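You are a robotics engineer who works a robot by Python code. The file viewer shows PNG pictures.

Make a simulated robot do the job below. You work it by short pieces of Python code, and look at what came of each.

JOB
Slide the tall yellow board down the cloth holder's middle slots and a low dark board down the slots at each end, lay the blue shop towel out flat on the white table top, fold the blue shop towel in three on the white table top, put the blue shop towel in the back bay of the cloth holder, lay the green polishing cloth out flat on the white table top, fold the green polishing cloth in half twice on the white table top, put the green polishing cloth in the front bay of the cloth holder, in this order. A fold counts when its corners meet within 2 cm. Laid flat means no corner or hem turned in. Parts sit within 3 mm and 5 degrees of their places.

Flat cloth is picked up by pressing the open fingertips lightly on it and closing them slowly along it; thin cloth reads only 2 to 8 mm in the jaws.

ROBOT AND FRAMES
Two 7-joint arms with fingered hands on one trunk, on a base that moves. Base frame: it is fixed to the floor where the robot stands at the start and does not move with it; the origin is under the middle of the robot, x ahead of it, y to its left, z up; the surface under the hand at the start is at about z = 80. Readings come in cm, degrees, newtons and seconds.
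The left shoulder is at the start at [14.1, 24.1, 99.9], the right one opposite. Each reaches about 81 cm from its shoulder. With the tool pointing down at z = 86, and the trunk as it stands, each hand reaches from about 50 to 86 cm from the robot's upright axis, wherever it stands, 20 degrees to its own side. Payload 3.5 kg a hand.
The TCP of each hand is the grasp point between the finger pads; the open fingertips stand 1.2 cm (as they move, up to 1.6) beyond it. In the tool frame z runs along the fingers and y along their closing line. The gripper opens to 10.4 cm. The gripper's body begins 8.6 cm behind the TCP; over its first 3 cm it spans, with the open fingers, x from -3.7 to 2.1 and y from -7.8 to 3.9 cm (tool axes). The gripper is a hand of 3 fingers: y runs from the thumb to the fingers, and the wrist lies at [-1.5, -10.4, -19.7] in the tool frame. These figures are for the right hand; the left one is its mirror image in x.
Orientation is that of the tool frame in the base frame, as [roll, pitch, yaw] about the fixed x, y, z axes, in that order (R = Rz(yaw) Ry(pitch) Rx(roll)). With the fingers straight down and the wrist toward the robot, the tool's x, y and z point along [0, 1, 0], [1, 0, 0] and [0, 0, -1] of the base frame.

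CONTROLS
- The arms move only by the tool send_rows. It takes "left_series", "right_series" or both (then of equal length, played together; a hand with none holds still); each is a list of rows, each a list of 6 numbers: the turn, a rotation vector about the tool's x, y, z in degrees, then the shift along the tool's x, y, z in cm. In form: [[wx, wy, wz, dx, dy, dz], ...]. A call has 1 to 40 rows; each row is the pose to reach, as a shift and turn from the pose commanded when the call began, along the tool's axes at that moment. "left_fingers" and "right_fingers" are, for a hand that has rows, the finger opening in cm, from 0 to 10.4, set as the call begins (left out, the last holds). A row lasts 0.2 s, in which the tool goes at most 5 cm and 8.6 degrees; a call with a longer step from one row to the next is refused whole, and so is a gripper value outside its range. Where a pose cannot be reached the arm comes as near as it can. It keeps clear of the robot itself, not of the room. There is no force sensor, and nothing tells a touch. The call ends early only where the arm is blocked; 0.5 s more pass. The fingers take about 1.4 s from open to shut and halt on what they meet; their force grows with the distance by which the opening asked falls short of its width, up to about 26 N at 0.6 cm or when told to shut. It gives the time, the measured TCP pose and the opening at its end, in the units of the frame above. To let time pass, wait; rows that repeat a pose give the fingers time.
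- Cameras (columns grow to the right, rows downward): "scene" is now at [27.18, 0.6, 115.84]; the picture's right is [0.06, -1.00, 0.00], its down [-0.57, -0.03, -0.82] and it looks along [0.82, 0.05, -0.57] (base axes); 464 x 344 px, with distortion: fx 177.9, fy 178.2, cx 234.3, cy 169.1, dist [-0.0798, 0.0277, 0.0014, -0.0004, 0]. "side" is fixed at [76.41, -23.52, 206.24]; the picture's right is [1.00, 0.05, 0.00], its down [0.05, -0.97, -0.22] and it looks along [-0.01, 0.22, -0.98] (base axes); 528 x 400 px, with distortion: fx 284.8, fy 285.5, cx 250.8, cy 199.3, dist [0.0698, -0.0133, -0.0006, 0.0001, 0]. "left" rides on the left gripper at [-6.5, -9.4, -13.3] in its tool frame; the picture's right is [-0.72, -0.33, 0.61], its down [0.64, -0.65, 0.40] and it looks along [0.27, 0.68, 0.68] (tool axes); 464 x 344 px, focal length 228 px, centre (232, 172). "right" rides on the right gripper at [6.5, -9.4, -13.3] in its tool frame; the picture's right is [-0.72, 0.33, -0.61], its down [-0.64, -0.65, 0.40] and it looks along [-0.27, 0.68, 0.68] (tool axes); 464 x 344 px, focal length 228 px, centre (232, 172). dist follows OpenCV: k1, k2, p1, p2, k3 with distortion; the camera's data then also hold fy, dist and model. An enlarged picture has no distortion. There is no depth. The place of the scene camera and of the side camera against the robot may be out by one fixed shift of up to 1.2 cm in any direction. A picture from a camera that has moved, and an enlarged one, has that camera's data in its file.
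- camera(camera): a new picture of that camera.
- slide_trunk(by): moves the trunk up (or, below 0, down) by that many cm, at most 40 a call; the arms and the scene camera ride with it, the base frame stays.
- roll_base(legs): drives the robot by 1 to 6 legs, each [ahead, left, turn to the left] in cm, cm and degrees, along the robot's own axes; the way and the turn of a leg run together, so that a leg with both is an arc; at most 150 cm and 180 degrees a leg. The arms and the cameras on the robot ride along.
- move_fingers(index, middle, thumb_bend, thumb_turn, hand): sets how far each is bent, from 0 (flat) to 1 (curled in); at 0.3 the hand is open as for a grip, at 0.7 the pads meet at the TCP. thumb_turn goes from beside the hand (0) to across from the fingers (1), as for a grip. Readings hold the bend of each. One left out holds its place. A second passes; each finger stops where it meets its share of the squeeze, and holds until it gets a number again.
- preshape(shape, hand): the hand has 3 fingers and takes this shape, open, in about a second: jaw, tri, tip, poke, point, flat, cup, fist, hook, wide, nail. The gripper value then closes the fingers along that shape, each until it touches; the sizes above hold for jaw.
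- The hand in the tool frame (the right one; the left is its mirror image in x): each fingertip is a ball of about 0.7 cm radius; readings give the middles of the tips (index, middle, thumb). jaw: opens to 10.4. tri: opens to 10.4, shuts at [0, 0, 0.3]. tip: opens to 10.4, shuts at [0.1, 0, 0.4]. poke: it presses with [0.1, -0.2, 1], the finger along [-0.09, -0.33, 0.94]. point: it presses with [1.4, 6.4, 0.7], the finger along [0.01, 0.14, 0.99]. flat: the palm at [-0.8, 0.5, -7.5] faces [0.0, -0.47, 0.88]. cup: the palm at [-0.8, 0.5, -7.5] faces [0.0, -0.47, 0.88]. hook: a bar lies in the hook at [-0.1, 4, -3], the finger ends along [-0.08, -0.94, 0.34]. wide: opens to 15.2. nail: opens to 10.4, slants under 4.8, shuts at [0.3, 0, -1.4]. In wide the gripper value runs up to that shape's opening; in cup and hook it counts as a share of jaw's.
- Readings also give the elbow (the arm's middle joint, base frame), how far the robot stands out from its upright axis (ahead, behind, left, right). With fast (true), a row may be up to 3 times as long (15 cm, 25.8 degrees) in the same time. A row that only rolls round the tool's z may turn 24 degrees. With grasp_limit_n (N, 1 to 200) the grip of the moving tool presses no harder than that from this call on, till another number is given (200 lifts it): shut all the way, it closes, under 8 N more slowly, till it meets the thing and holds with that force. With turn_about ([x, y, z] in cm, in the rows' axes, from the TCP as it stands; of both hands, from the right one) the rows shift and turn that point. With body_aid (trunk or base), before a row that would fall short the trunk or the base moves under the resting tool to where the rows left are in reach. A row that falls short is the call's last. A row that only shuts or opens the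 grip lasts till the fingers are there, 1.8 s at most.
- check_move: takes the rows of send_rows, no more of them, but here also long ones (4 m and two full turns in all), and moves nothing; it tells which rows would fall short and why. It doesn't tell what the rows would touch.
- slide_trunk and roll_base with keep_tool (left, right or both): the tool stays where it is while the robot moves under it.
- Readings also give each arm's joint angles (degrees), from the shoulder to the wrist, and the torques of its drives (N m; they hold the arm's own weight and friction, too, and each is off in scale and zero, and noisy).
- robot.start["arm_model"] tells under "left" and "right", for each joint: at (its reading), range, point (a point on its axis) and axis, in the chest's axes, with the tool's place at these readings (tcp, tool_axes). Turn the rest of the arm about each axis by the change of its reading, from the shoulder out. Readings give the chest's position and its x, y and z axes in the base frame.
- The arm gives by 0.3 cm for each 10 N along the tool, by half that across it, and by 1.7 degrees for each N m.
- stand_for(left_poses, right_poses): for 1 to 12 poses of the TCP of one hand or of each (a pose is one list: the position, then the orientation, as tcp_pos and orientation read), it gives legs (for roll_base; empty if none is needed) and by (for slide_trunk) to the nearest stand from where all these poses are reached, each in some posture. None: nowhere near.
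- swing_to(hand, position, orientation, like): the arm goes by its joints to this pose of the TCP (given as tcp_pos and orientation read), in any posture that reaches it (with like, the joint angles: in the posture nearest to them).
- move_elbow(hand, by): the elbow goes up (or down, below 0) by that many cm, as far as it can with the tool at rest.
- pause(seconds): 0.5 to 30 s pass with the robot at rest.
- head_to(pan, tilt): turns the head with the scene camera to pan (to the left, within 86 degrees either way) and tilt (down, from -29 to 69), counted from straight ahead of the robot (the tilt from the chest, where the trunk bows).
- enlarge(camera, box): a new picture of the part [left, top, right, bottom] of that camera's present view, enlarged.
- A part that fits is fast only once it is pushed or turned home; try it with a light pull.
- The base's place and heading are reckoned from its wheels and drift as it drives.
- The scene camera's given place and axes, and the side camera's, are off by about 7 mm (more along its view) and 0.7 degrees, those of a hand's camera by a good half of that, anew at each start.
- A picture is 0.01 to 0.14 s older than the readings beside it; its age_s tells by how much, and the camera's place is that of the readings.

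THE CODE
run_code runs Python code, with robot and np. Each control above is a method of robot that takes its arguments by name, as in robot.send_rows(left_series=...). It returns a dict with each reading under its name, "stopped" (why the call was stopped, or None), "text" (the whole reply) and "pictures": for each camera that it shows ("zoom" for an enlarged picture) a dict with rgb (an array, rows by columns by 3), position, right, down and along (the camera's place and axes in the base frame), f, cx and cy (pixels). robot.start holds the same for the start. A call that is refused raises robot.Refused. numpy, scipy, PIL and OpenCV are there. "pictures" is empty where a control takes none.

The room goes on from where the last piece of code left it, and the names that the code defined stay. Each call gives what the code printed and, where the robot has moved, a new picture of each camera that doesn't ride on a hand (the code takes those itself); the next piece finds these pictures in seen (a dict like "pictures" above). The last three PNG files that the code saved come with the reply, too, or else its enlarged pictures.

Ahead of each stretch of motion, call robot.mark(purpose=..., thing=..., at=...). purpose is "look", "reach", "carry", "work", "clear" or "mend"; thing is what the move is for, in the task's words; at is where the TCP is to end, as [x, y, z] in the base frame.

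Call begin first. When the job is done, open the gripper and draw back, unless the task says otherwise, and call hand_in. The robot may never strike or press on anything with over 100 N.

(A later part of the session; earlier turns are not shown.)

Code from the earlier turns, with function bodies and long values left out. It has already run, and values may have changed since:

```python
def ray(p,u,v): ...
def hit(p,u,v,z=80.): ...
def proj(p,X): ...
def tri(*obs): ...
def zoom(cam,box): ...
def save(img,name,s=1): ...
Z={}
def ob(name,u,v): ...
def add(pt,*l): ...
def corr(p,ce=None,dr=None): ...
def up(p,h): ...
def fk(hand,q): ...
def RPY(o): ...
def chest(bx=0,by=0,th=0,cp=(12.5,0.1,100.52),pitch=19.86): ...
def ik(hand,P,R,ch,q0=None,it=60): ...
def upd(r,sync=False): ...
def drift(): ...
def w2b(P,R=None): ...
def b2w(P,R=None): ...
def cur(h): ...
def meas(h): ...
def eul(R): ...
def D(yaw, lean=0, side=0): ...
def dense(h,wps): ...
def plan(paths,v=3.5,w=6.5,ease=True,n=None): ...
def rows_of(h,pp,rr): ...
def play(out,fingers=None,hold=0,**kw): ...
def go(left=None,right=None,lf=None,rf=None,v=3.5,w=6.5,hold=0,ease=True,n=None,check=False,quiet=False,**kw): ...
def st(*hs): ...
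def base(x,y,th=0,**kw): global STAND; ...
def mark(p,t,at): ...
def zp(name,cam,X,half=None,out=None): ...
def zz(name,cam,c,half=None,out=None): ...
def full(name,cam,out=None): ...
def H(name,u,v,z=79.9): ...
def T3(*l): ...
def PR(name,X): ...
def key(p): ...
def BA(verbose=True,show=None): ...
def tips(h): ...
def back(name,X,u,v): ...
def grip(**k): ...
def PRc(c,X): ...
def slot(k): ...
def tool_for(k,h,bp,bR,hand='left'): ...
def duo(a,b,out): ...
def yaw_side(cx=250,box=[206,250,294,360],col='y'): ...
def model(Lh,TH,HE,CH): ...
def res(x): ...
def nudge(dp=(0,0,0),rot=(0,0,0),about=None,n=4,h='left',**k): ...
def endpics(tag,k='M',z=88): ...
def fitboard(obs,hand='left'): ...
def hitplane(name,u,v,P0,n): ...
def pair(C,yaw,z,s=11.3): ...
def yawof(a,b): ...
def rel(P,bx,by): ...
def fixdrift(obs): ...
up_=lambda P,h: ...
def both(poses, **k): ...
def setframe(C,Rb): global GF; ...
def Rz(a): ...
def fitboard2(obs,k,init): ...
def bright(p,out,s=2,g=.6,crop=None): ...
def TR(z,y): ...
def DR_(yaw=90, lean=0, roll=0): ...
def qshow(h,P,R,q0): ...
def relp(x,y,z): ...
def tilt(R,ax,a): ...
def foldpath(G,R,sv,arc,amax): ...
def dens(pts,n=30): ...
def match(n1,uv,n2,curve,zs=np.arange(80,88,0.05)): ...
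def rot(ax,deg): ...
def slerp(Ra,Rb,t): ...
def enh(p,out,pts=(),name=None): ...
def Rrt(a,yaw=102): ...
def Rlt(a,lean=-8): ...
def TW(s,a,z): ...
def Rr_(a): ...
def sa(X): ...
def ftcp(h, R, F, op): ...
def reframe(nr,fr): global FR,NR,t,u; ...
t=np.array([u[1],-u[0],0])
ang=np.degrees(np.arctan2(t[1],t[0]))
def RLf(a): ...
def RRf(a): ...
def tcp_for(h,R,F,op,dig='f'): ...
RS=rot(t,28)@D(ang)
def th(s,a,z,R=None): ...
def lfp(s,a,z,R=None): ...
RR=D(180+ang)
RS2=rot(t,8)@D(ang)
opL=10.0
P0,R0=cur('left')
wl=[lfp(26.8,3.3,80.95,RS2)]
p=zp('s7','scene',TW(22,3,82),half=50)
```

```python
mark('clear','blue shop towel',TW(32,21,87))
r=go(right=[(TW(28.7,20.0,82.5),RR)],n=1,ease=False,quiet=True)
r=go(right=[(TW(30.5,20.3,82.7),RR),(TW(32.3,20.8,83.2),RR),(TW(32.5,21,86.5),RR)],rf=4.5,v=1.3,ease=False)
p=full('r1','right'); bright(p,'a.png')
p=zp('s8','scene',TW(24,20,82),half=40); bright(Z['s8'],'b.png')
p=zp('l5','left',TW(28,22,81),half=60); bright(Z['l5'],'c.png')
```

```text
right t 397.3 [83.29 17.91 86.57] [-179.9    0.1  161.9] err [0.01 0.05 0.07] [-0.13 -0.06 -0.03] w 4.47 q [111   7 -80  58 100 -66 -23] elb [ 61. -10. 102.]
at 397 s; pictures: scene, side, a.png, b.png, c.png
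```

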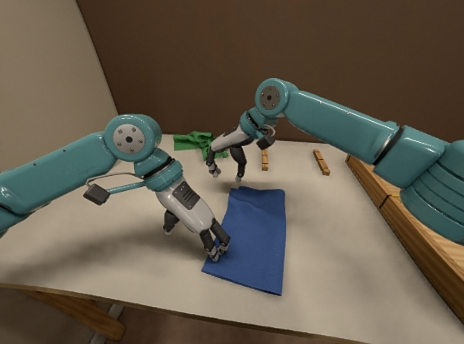

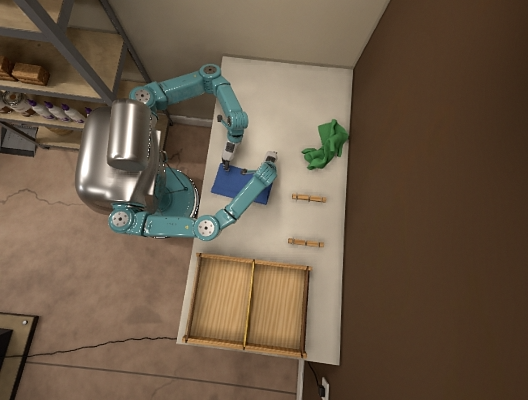

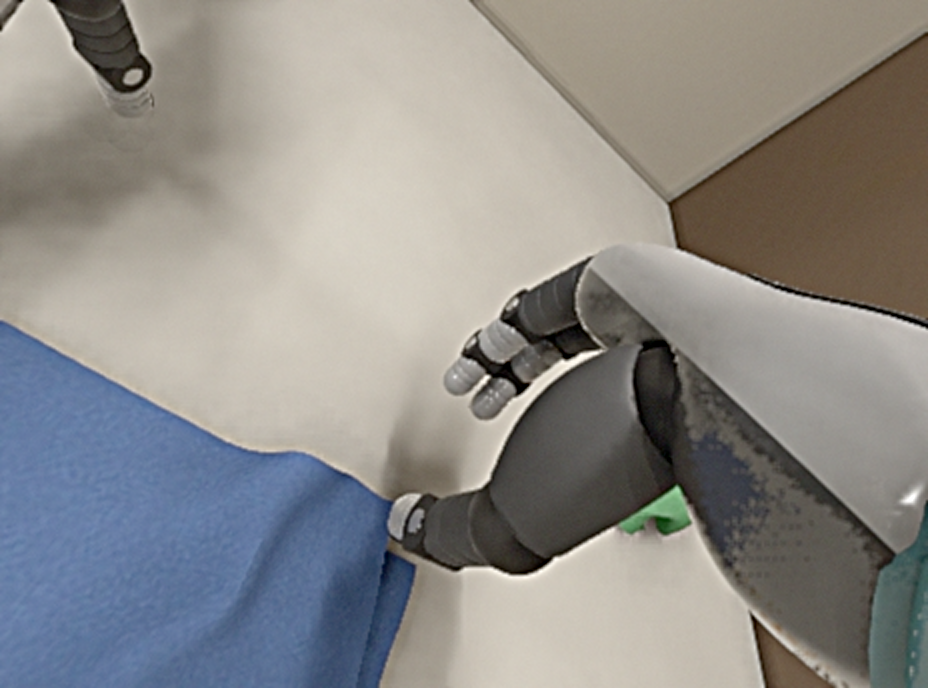

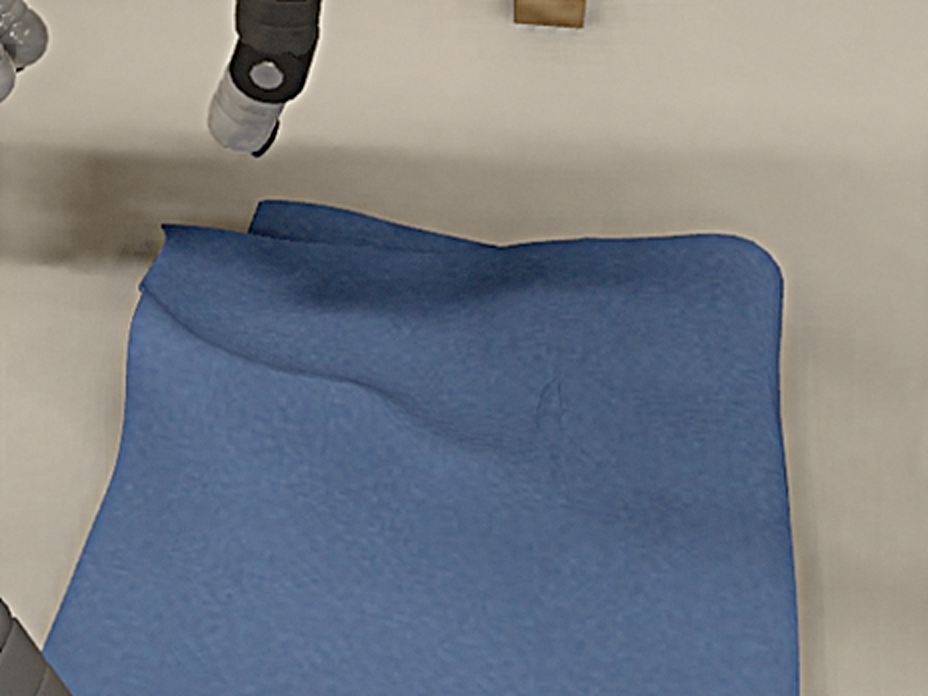

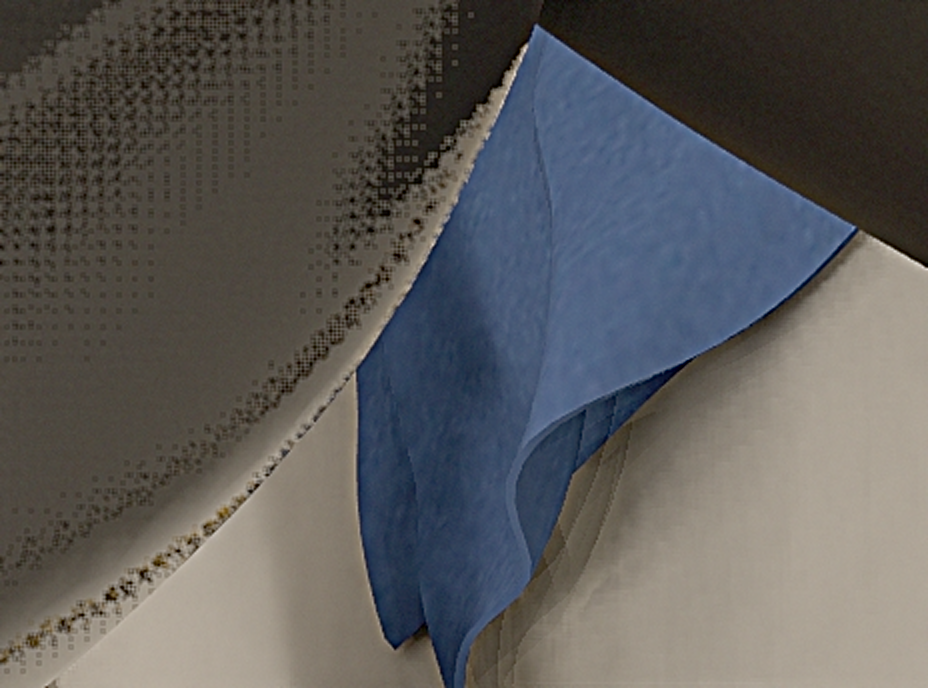

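```python
p=zp('d2','side',TW(23,14,81),half=40); bright(Z['d2'],'a.png')
p=zp('l6','left',TW(31,23,81),half=45); bright(Z['l6'],'b.png')
p=zp('r5','right',TW(24,23,81),half=90); bright(Z['r5'],'c.png')
for nm,uv in (('corner',(163,226)),('c1far',(262,203)),('c2far',(780,272)),('ruck',(141,287))):
    print(nm,[sa(H('s8',*uv,z)) for z in (80.3,81.3,82.3)])
print(sa(T3(('s8',262,203),('l5',397,648))[0]),sa(T3(('s8',141,287),('l5',512,490))[0]))
```

```text
corner [array([32.52, 22.97, 80.3 ]), array([32.08, 21.91, 81.3 ]), array([31.63, 20.86, 82.3 ])]
c1far [array([30.48, 24.73, 80.3 ]), array([30.1 , 23.63, 81.3 ]), array([29.72, 22.53, 82.3 ])]
c2far [array([17.67, 27.01, 80.3 ]), array([17.66, 25.84, 81.3 ]), array([17.65, 24.67, 82.3 ])]
ruck [array([32.16, 20.68, 80.3 ]), array([31.73, 19.7 , 81.3 ]), array([31.3 , 18.71, 82.3 ])]
[30.69 25.21 80.16] [31.31 18.71 82.48]
at 397 s; pictures: a.png, b.png, c.png
```

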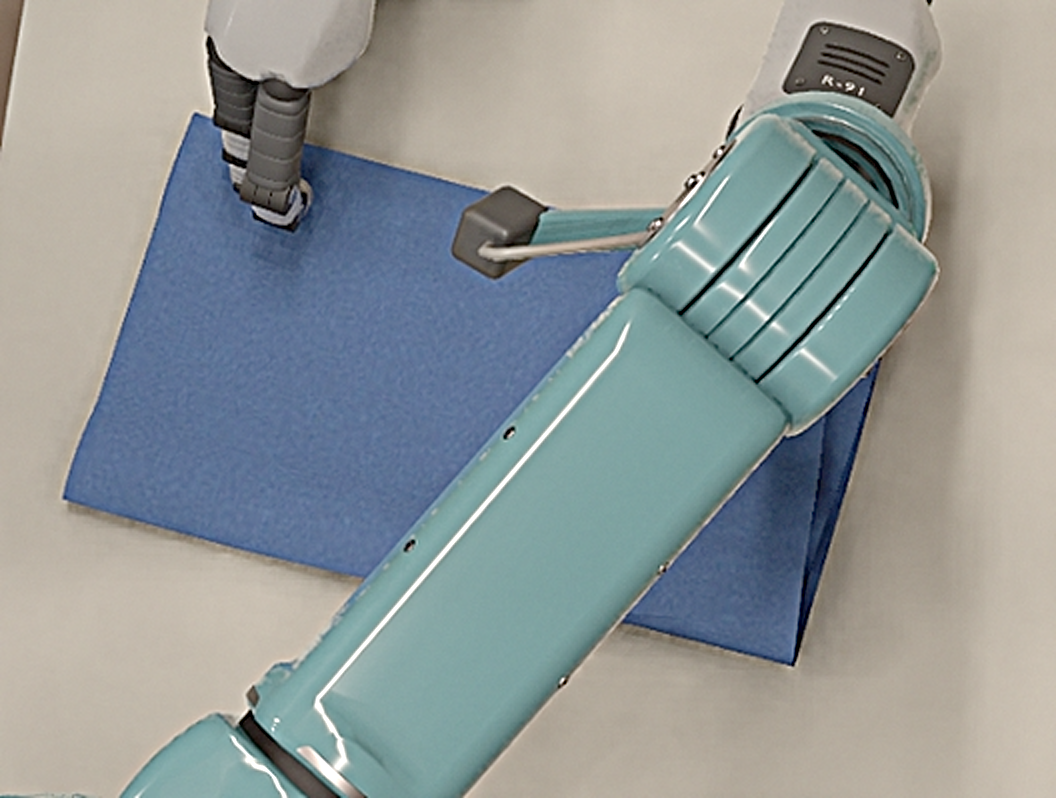

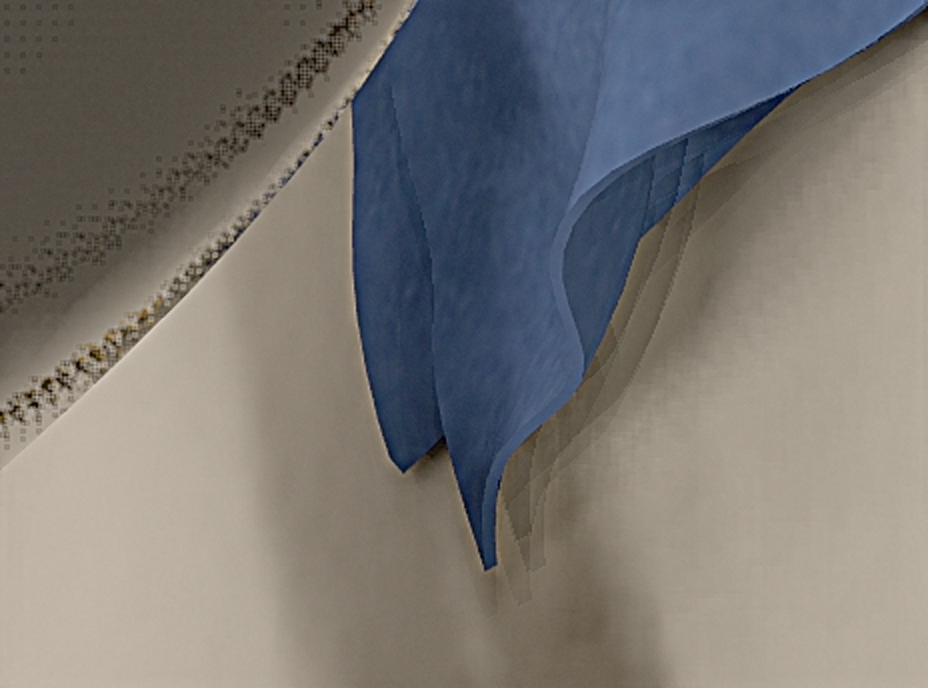

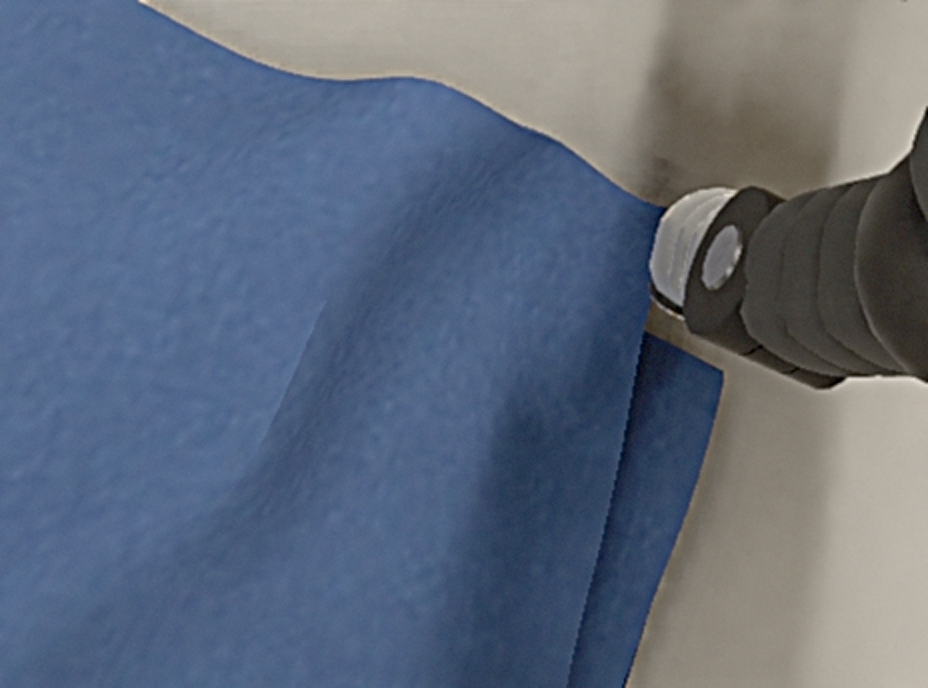

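```python
RQ=rot(t,-8)@D(180+ang); opR=10.0
def rfp(s,a,z,R=None):
    R=RQ if R is None else R
    return (tcp_for('right',R,TW(s,a,z),opR),R)
wr=[rfp(30.5,21.3,85,slerp(RR,RQ,.7)),rfp(28.8,21.4,82.8),rfp(28.8,21.4,81.05)]
wr2=[rfp(27.4,22.9,81.05)]
r=go(right=wr+wr2,check=True)
mark('work','blue shop towel',wr2[-1][0])
r=go(right=wr,rf=opR,v=1.8)
r=go(right=wr2,v=0.7,ease=False)
print([sa(x) for x in tips('right')])
p=full('r1','right'); bright(p,'a.png')
p=zp('s8','scene',TW(24,20,82),half=40); bright(Z['s8'],'b.png')
p=zp('l6','left',TW(31,23,81),half=45); bright(Z['l6'],'c.png')
```

```text
check 5 every row is in reach
right fingertips at the last pose, as now bent (base frame): [[81.0, 12.0, 81.4], [82.6, 11.4, 81.4], [79.8, 6.1, 82.4]]
right t 399.3 [80.55  9.07 82.22] [-172.2    0.   161.8] err [0.   0.09 0.01] [ 0.19 -0.06 -0.13] w 9.66 q [109  22 -83  75  97 -69 -20] elb [ 60. -18. 100.]
right t 400.3 [81.39  7.29 82.16] [-171.8    0.2  162. ] err [-0.15  0.1  -0.05] [-0.25 -0.13  0.07] w 9.6 q [109  23 -84  73  99 -69 -24] elb [ 60. -18. 101.]
[array([27.4 , 21.89, 81.06]), array([27.53, 23.58, 81.05]), array([16.07, 22.53, 82.81])]
at 400 s; pictures: scene, side, a.png, b.png, c.png
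```

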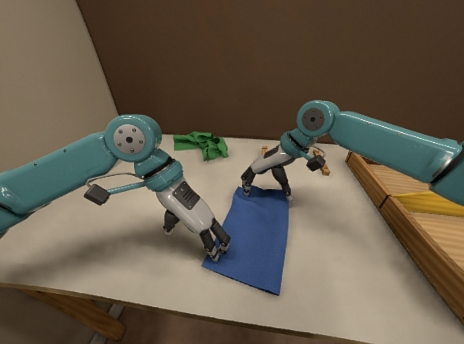

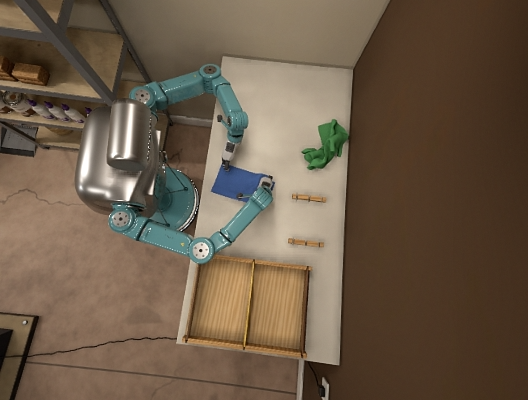

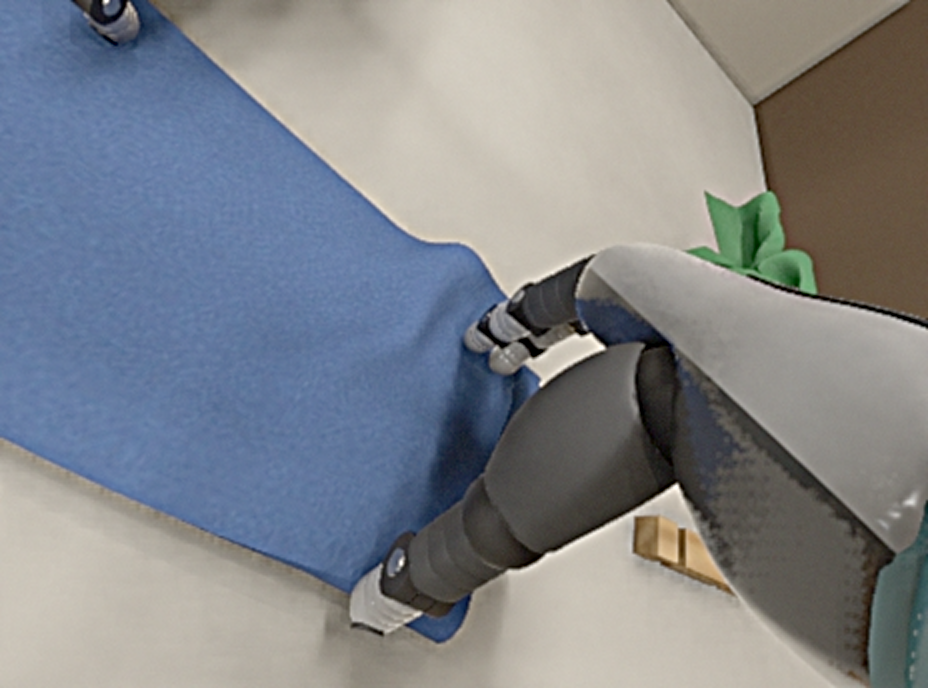

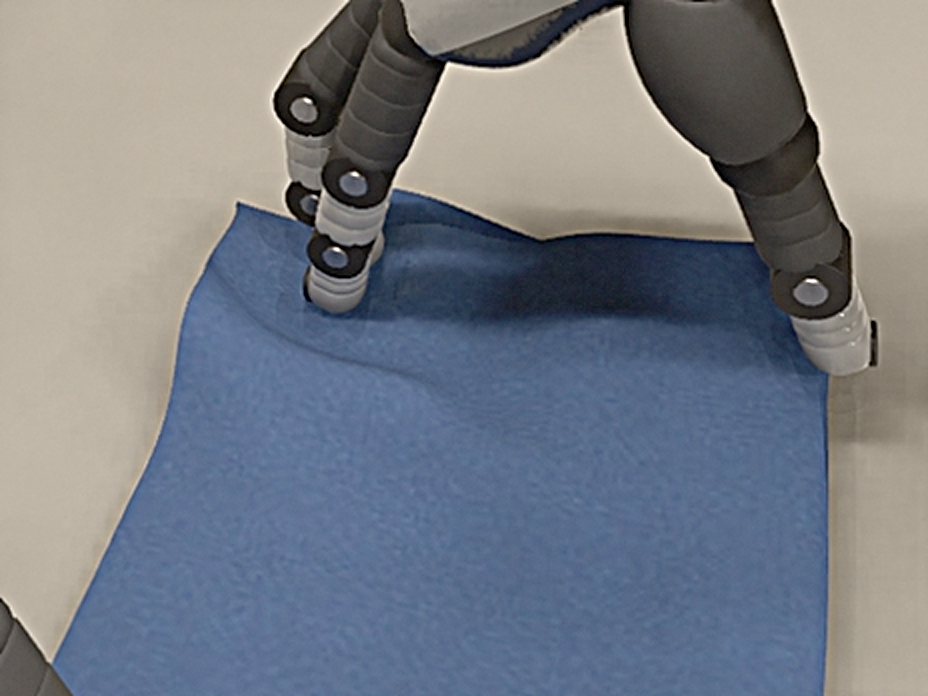

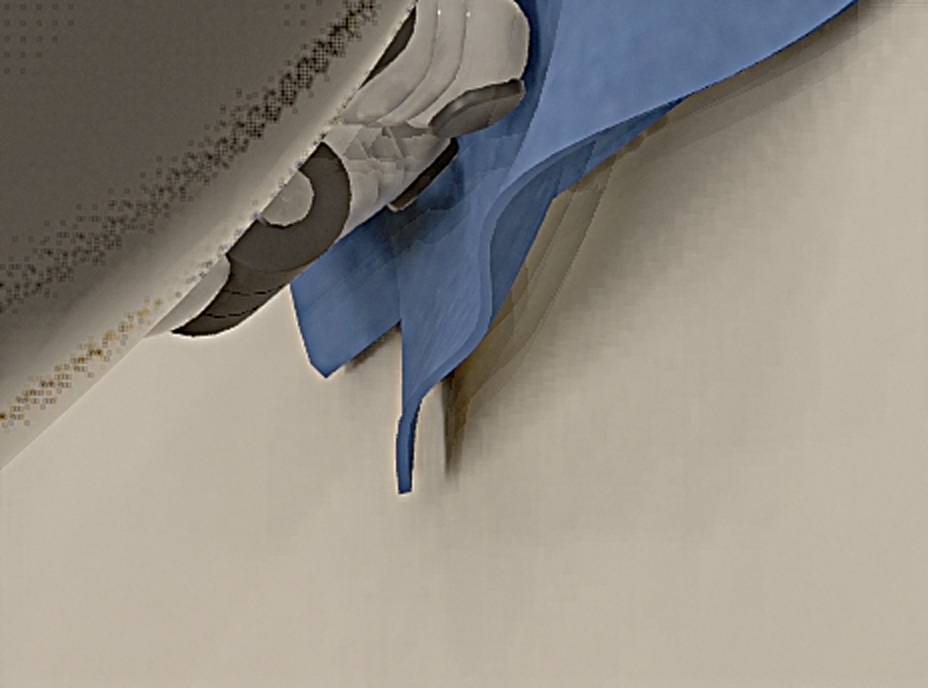

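```python
print('corner',sa(T3(('s8',238,203),('l6',405,492))[0]),'c1far',sa(H('l6',326,378,80.2)))
print('ruck',sa(T3(('s8',207,265),('l6',495,215))[0]))
p=zp('s7','scene',TW(22,3,82),half=50); bright(Z['s7'],'a.png')
p=zp('r5','right',TW(26,23,81),half=60); bright(Z['r5'],'b.png')
p=zp('d2','side',TW(23,14,81),half=40); bright(Z['d2'],'c.png')
```

```text
corner [31.11 24.56 80.57] c1far [29.07 27.08 80.2 ]
ruck [30.24 20.2  82.21]
at 400 s; pictures: a.png, b.png, c.png
```

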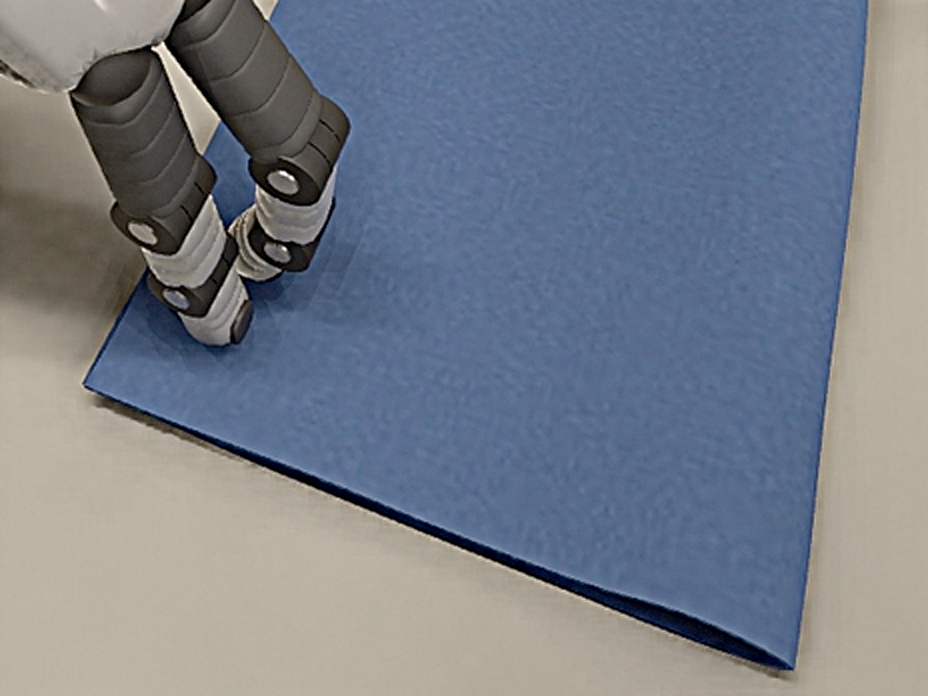

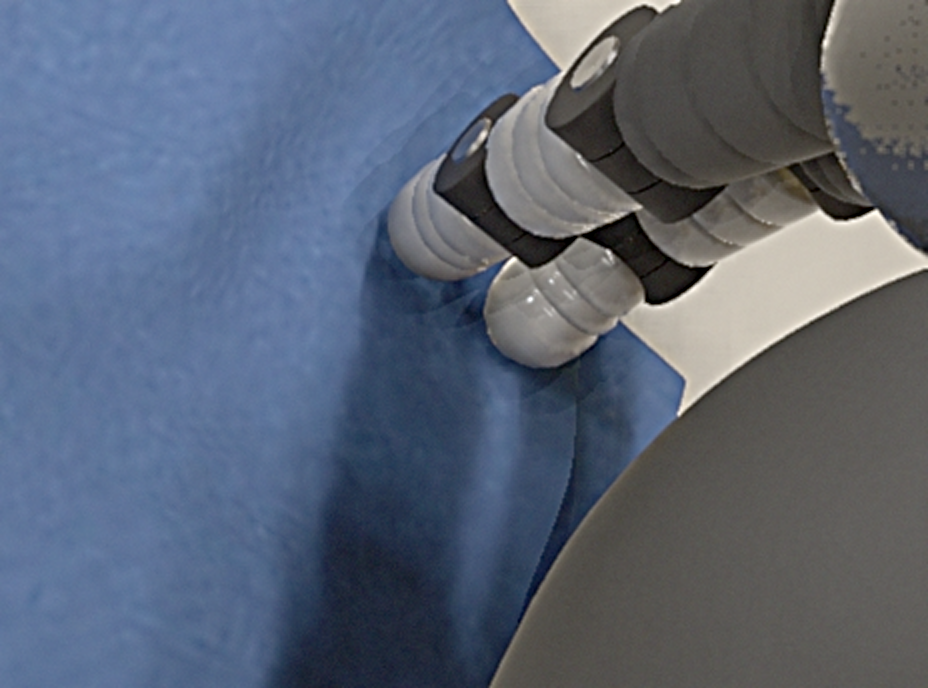

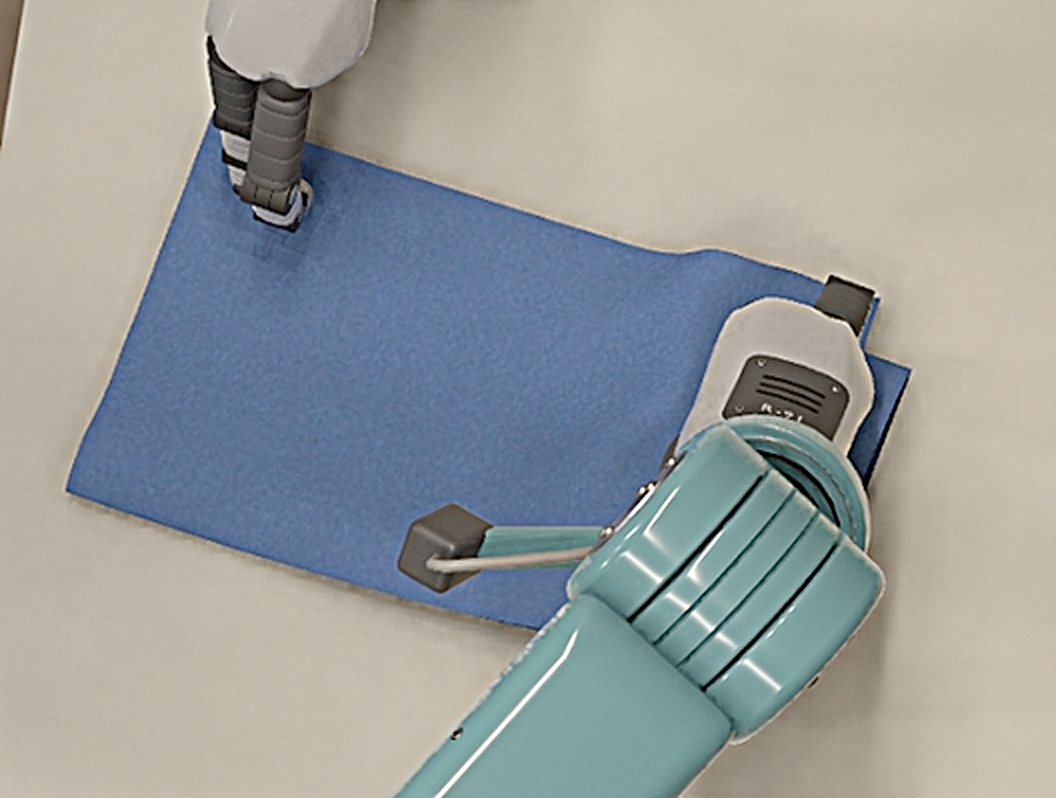

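```python
wr=[rfp(27.2,23.0,82.6),rfp(24,23.3,83.4),rfp(21.2,23.5,82.8),rfp(20.8,23.5,81.6),rfp(18.6,23.7,81.55)]
r=go(right=wr,check=True)
mark('work','blue shop towel',wr[-1][0])
r=go(right=wr,v=1.2)
print([sa(x) for x in tips('right')])
p=zp('s8','scene',TW(24,20,82),half=40); bright(Z['s8'],'a.png')
p=zp('l6','left',TW(31,23,81),half=45); bright(Z['l6'],'b.png')
p=zp('d2','side',TW(23,14,81),half=40); bright(Z['d2'],'c.png')
```

```text
check 4 every row is in reach
right fingertips at the last pose, as now bent (base frame): [[79.9, 6.0, 81.7], [81.6, 5.6, 81.6], [77.1, -5.1, 83.4]]
right t 403.3 [79.39 -1.26 82.82] [-171.8    0.2  162. ] err [-0.18  0.18  0.11] [-0.25 -0.13  0.07] w 9.63 q [109  38 -82  84 101 -72 -27] elb [ 57. -25. 100.]
[array([18.66, 22.64, 81.72]), array([18.66, 24.38, 81.61]), array([ 7.32, 23.28, 83.47])]
at 403 s; pictures: scene, side, a.png, b.png, c.png
```

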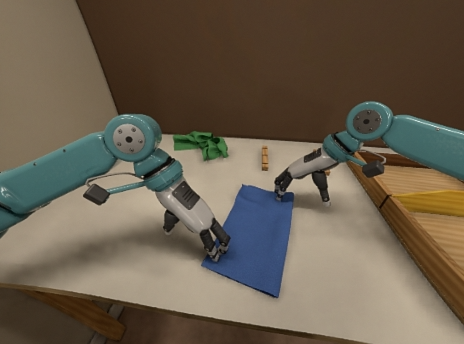

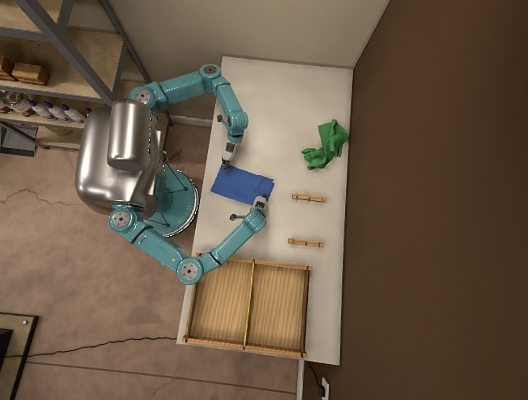

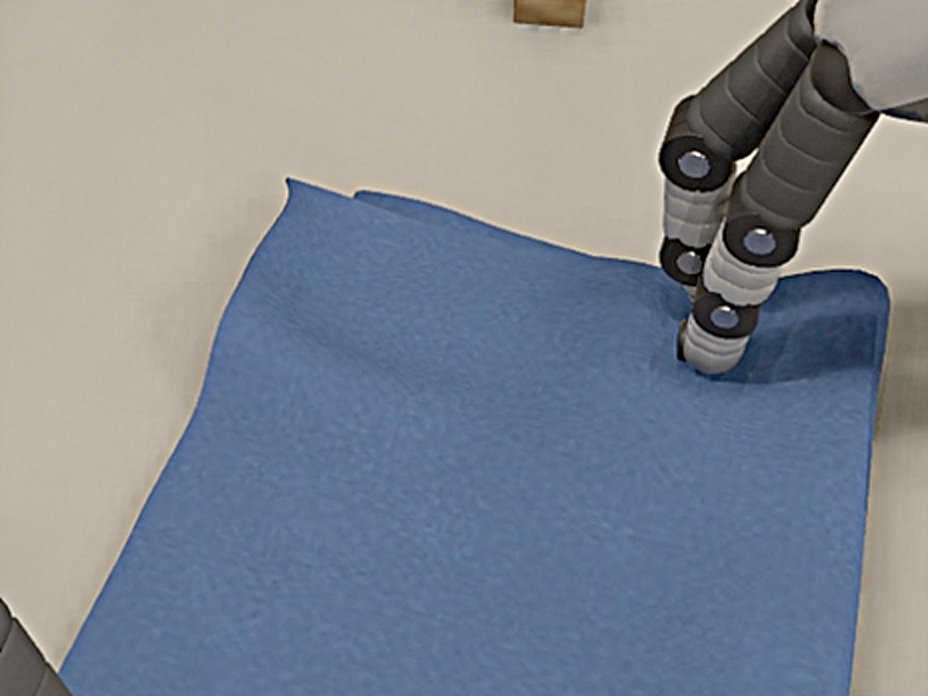

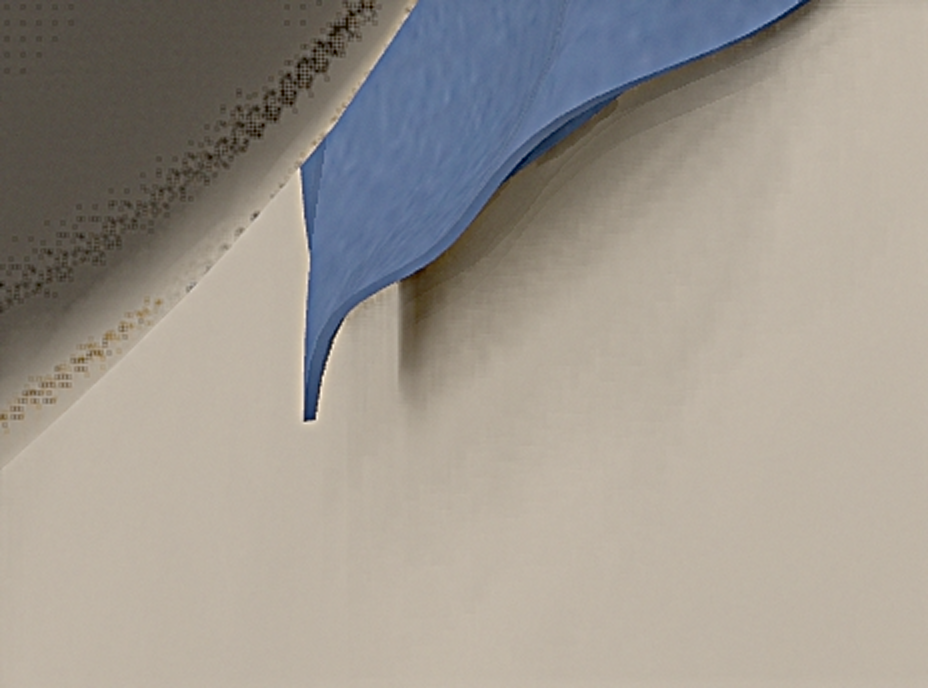

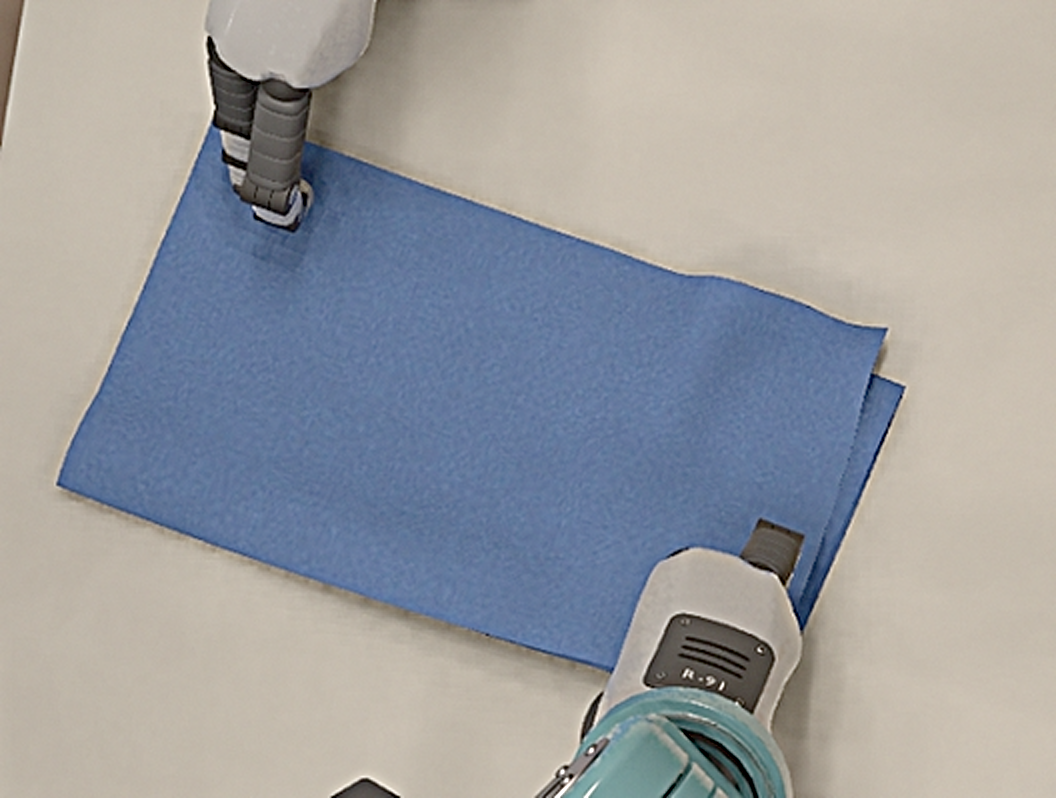

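```python
for nm,uv,z in (('corner',(886,328),81.3),('c1far',(904,386),80.3),('topedge',(873,372),81.1),('topedge',(848,460),81.1),('topedge',(822,540),81.2),('lowedge',(870,470),80.3),('lowedge',(835,555),80.3),('nearc',(213,125),80.6),('c2near',(57,486),80.6),('c2',(612,670),80.8)):
    print(nm,sa(H('d2',*uv,z)))
print('corner',sa(T3(('s8',288,179),('l6',310,421))[0]),sa(T3(('s8',288,179),('d2',886,328))[0]),'c1far',sa(H('s8',355,192,80.4)),'c2far',sa(H('s8',888,295,81.2)))
p=full('r1','right'); bright(p,'a.png')
p=zp('r5','right',TW(26,25,81),half=50); bright(Z['r5'],'b.png')
```

```text
corner [29.73 24.73 81.3 ]
c1far [28.29 26.01 80.3 ]
topedge [28.14 24.85 81.1 ]
topedge [24.88 25.11 81.1 ]
topedge [21.88 25.25 81.2 ]
lowedge [25.03 25.93 80.3 ]
lowedge [21.77 25.83 80.3 ]
nearc [28.5   0.06 80.6 ]
c2near [14.44 -0.03 80.6 ]
c2 [15.16 20.12 80.8 ]
corner [30.02 25.27 81.13] [29.76 24.73 81.3 ] c1far [28.35 25.91 80.4 ] c2far [15.14 26.07 81.2 ]
at 403 s; pictures: a.png, b.png
```

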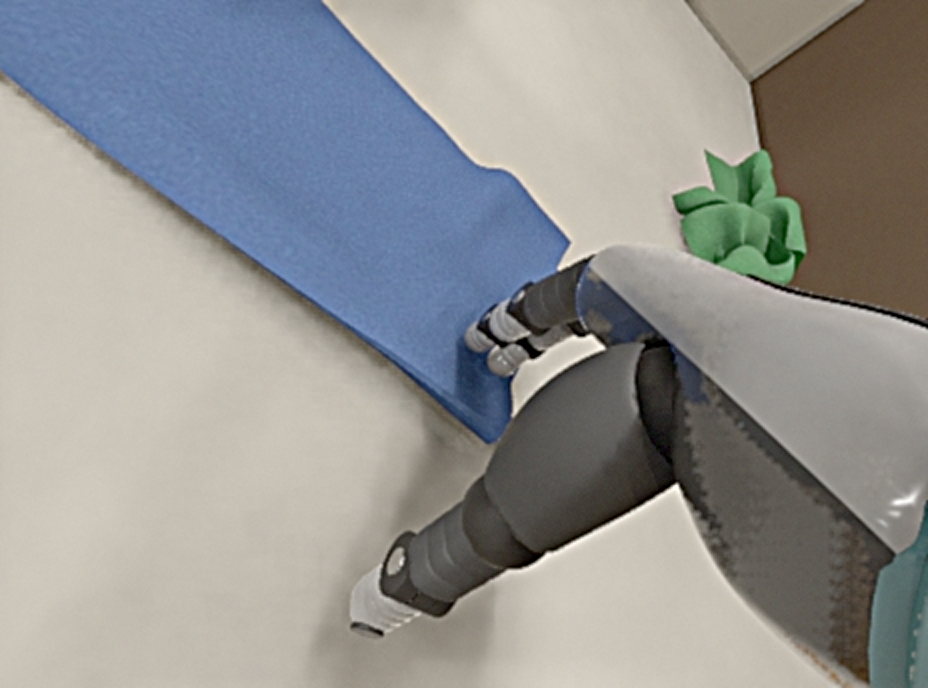

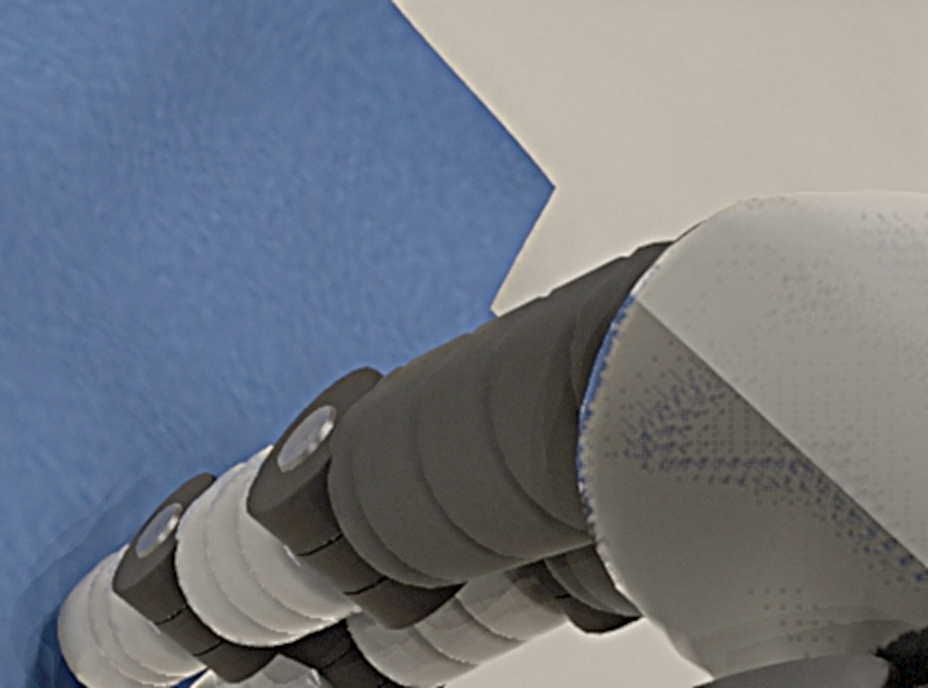

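```python
PL,RL0=cur('left')
wr=[rfp(18.4,23.8,81.6),rfp(16.6,24.3,81.6)]
mark('work','blue shop towel',wr[-1][0])
r=go(left=[(PL-[0,0,.15],RL0),(PL-[0,0,.15],RL0)],right=wr,v=0.7,ease=False)
print([sa(x) for x in tips('right')])
p=zp('s8','scene',TW(24,20,82),half=40); bright(Z['s8'],'a.png')
p=zp('s7','scene',TW(22,3,82),half=50); bright(Z['s7'],'b.png')
p=zp('d2','side',TW(23,14,81),half=40); bright(Z['d2'],'c.png')
```

```text
left t 404.4 [66.24 23.42 82.33] [-172.1    0.   -17.9] err [0.05 0.1  0.37] [-0.1   0.03  0.17] w 9.57 q [ 95  37 -65 107 102 -86 -39] elb [55. 55. 95.]
right t 404.4 [79.48 -3.4  82.77] [-171.8    0.2  162. ] err [-0.04  0.12  0.01] [-0.25 -0.13  0.07] w 9.63 q [108  40 -81  84 102 -73 -30] elb [ 56. -26. 100.]
[array([16.65, 23.39, 81.67]), array([16.65, 25.13, 81.56]), array([ 5.32, 24.03, 83.42])]
at 404 s; pictures: scene, side, a.png, b.png, c.png
```

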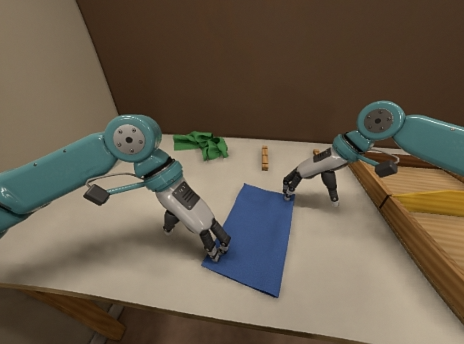

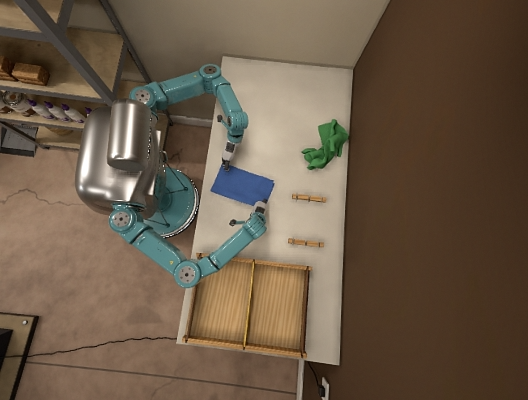

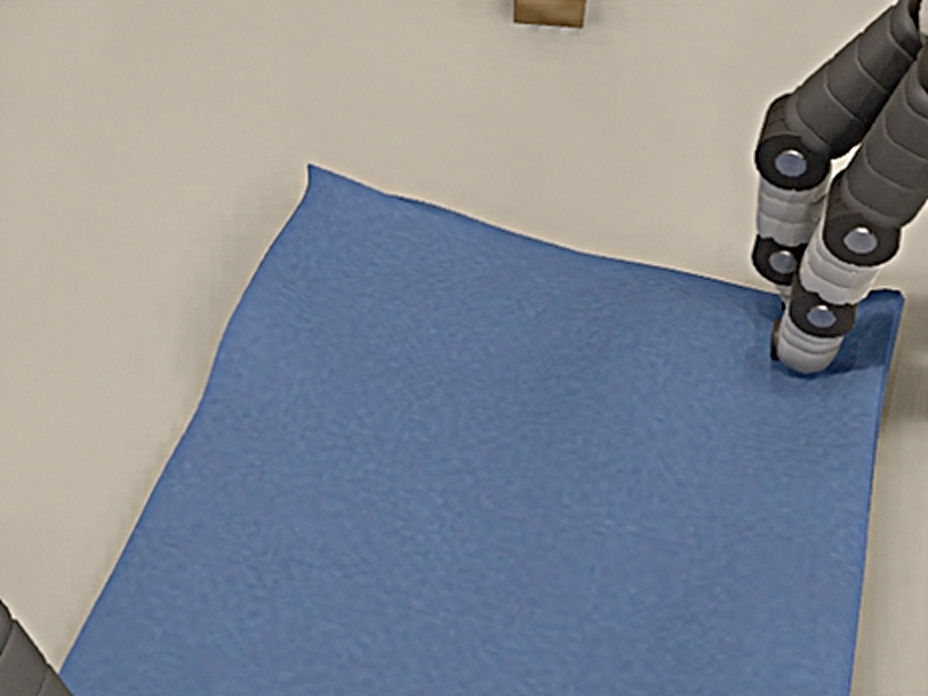

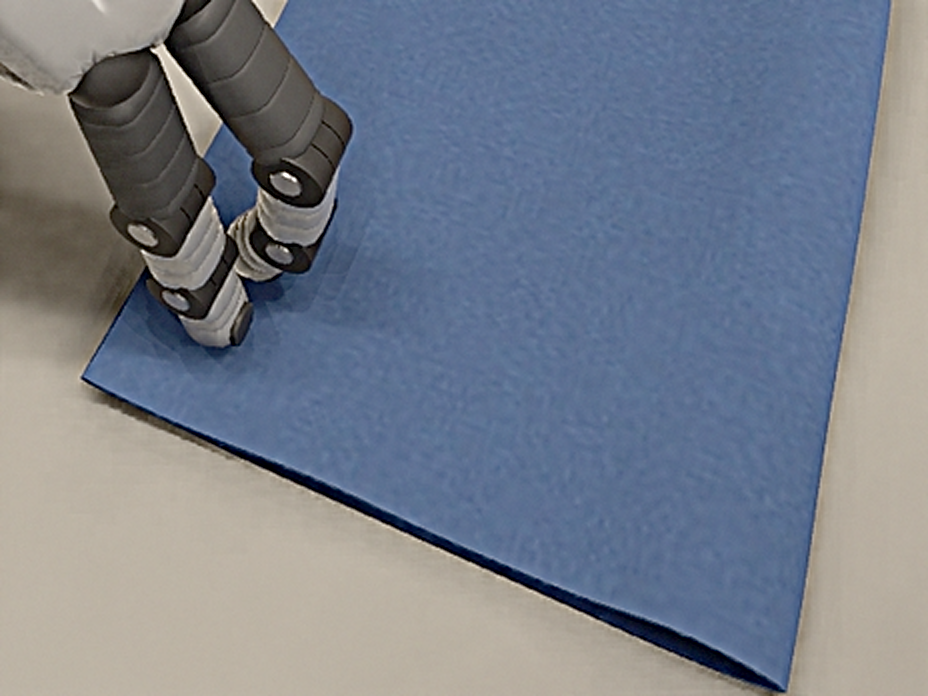

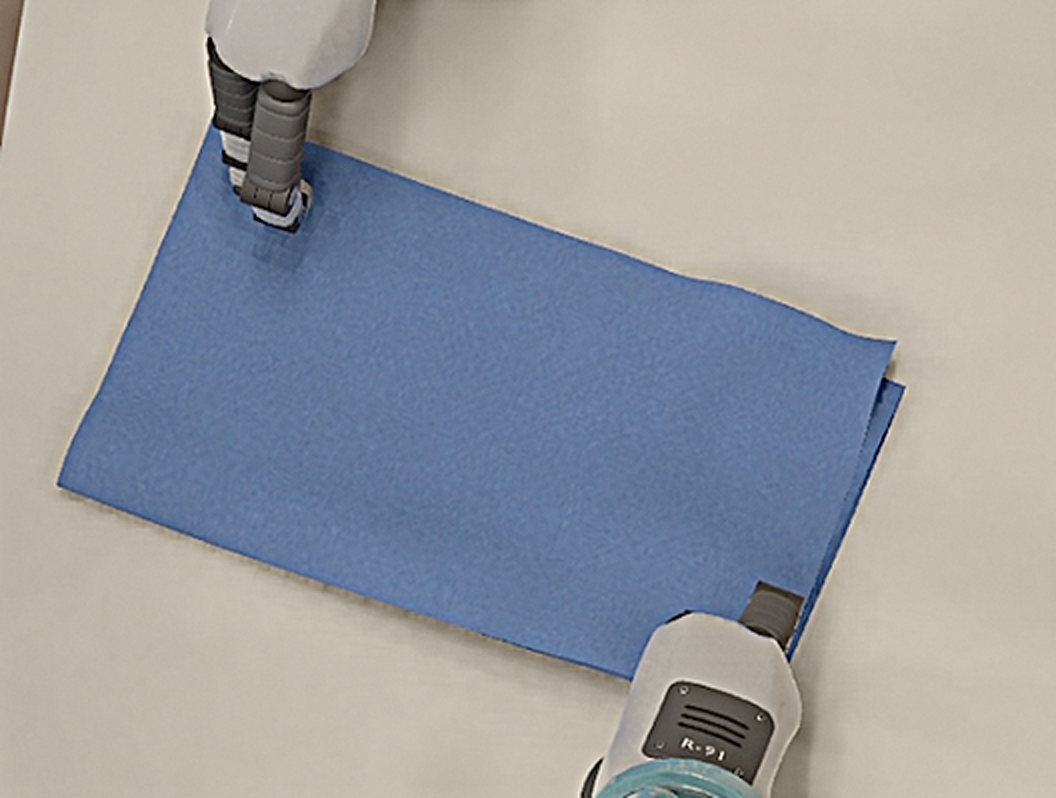

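```python
wr=[rfp(16.8,24.2,82.7),rfp(19.5,23.6,83.0),rfp(20.2,23.4,82.2),rfp(19.9,23.5,81.45),rfp(17.7,24.2,81.45)]
mark('work','blue shop towel',wr[-1][0])
r=go(right=wr,v=1.1)
print([sa(x) for x in tips('right')])
p=zp('s8','scene',TW(24,20,82),half=40); bright(Z['s8'],'a.png')
p=zp('l6','left',TW(31,23,81),half=45); bright(Z['l6'],'b.png')
p=zp('d2','side',TW(23,14,81),half=40); bright(Z['d2'],'c.png')
```

```text
right t 406.7 [79.62 -2.37 82.6 ] [-171.8    0.2  162. ] err [-0.15  0.07 -0.01] [-0.25 -0.13  0.07] w 9.63 q [108  38 -82  83 102 -72 -29] elb [ 57. -26. 100.]
[array([17.67, 23.19, 81.5 ]), array([17.67, 24.93, 81.39]), array([ 6.34, 23.84, 83.25])]
at 407 s; pictures: scene, side, a.png, b.png, c.png
```

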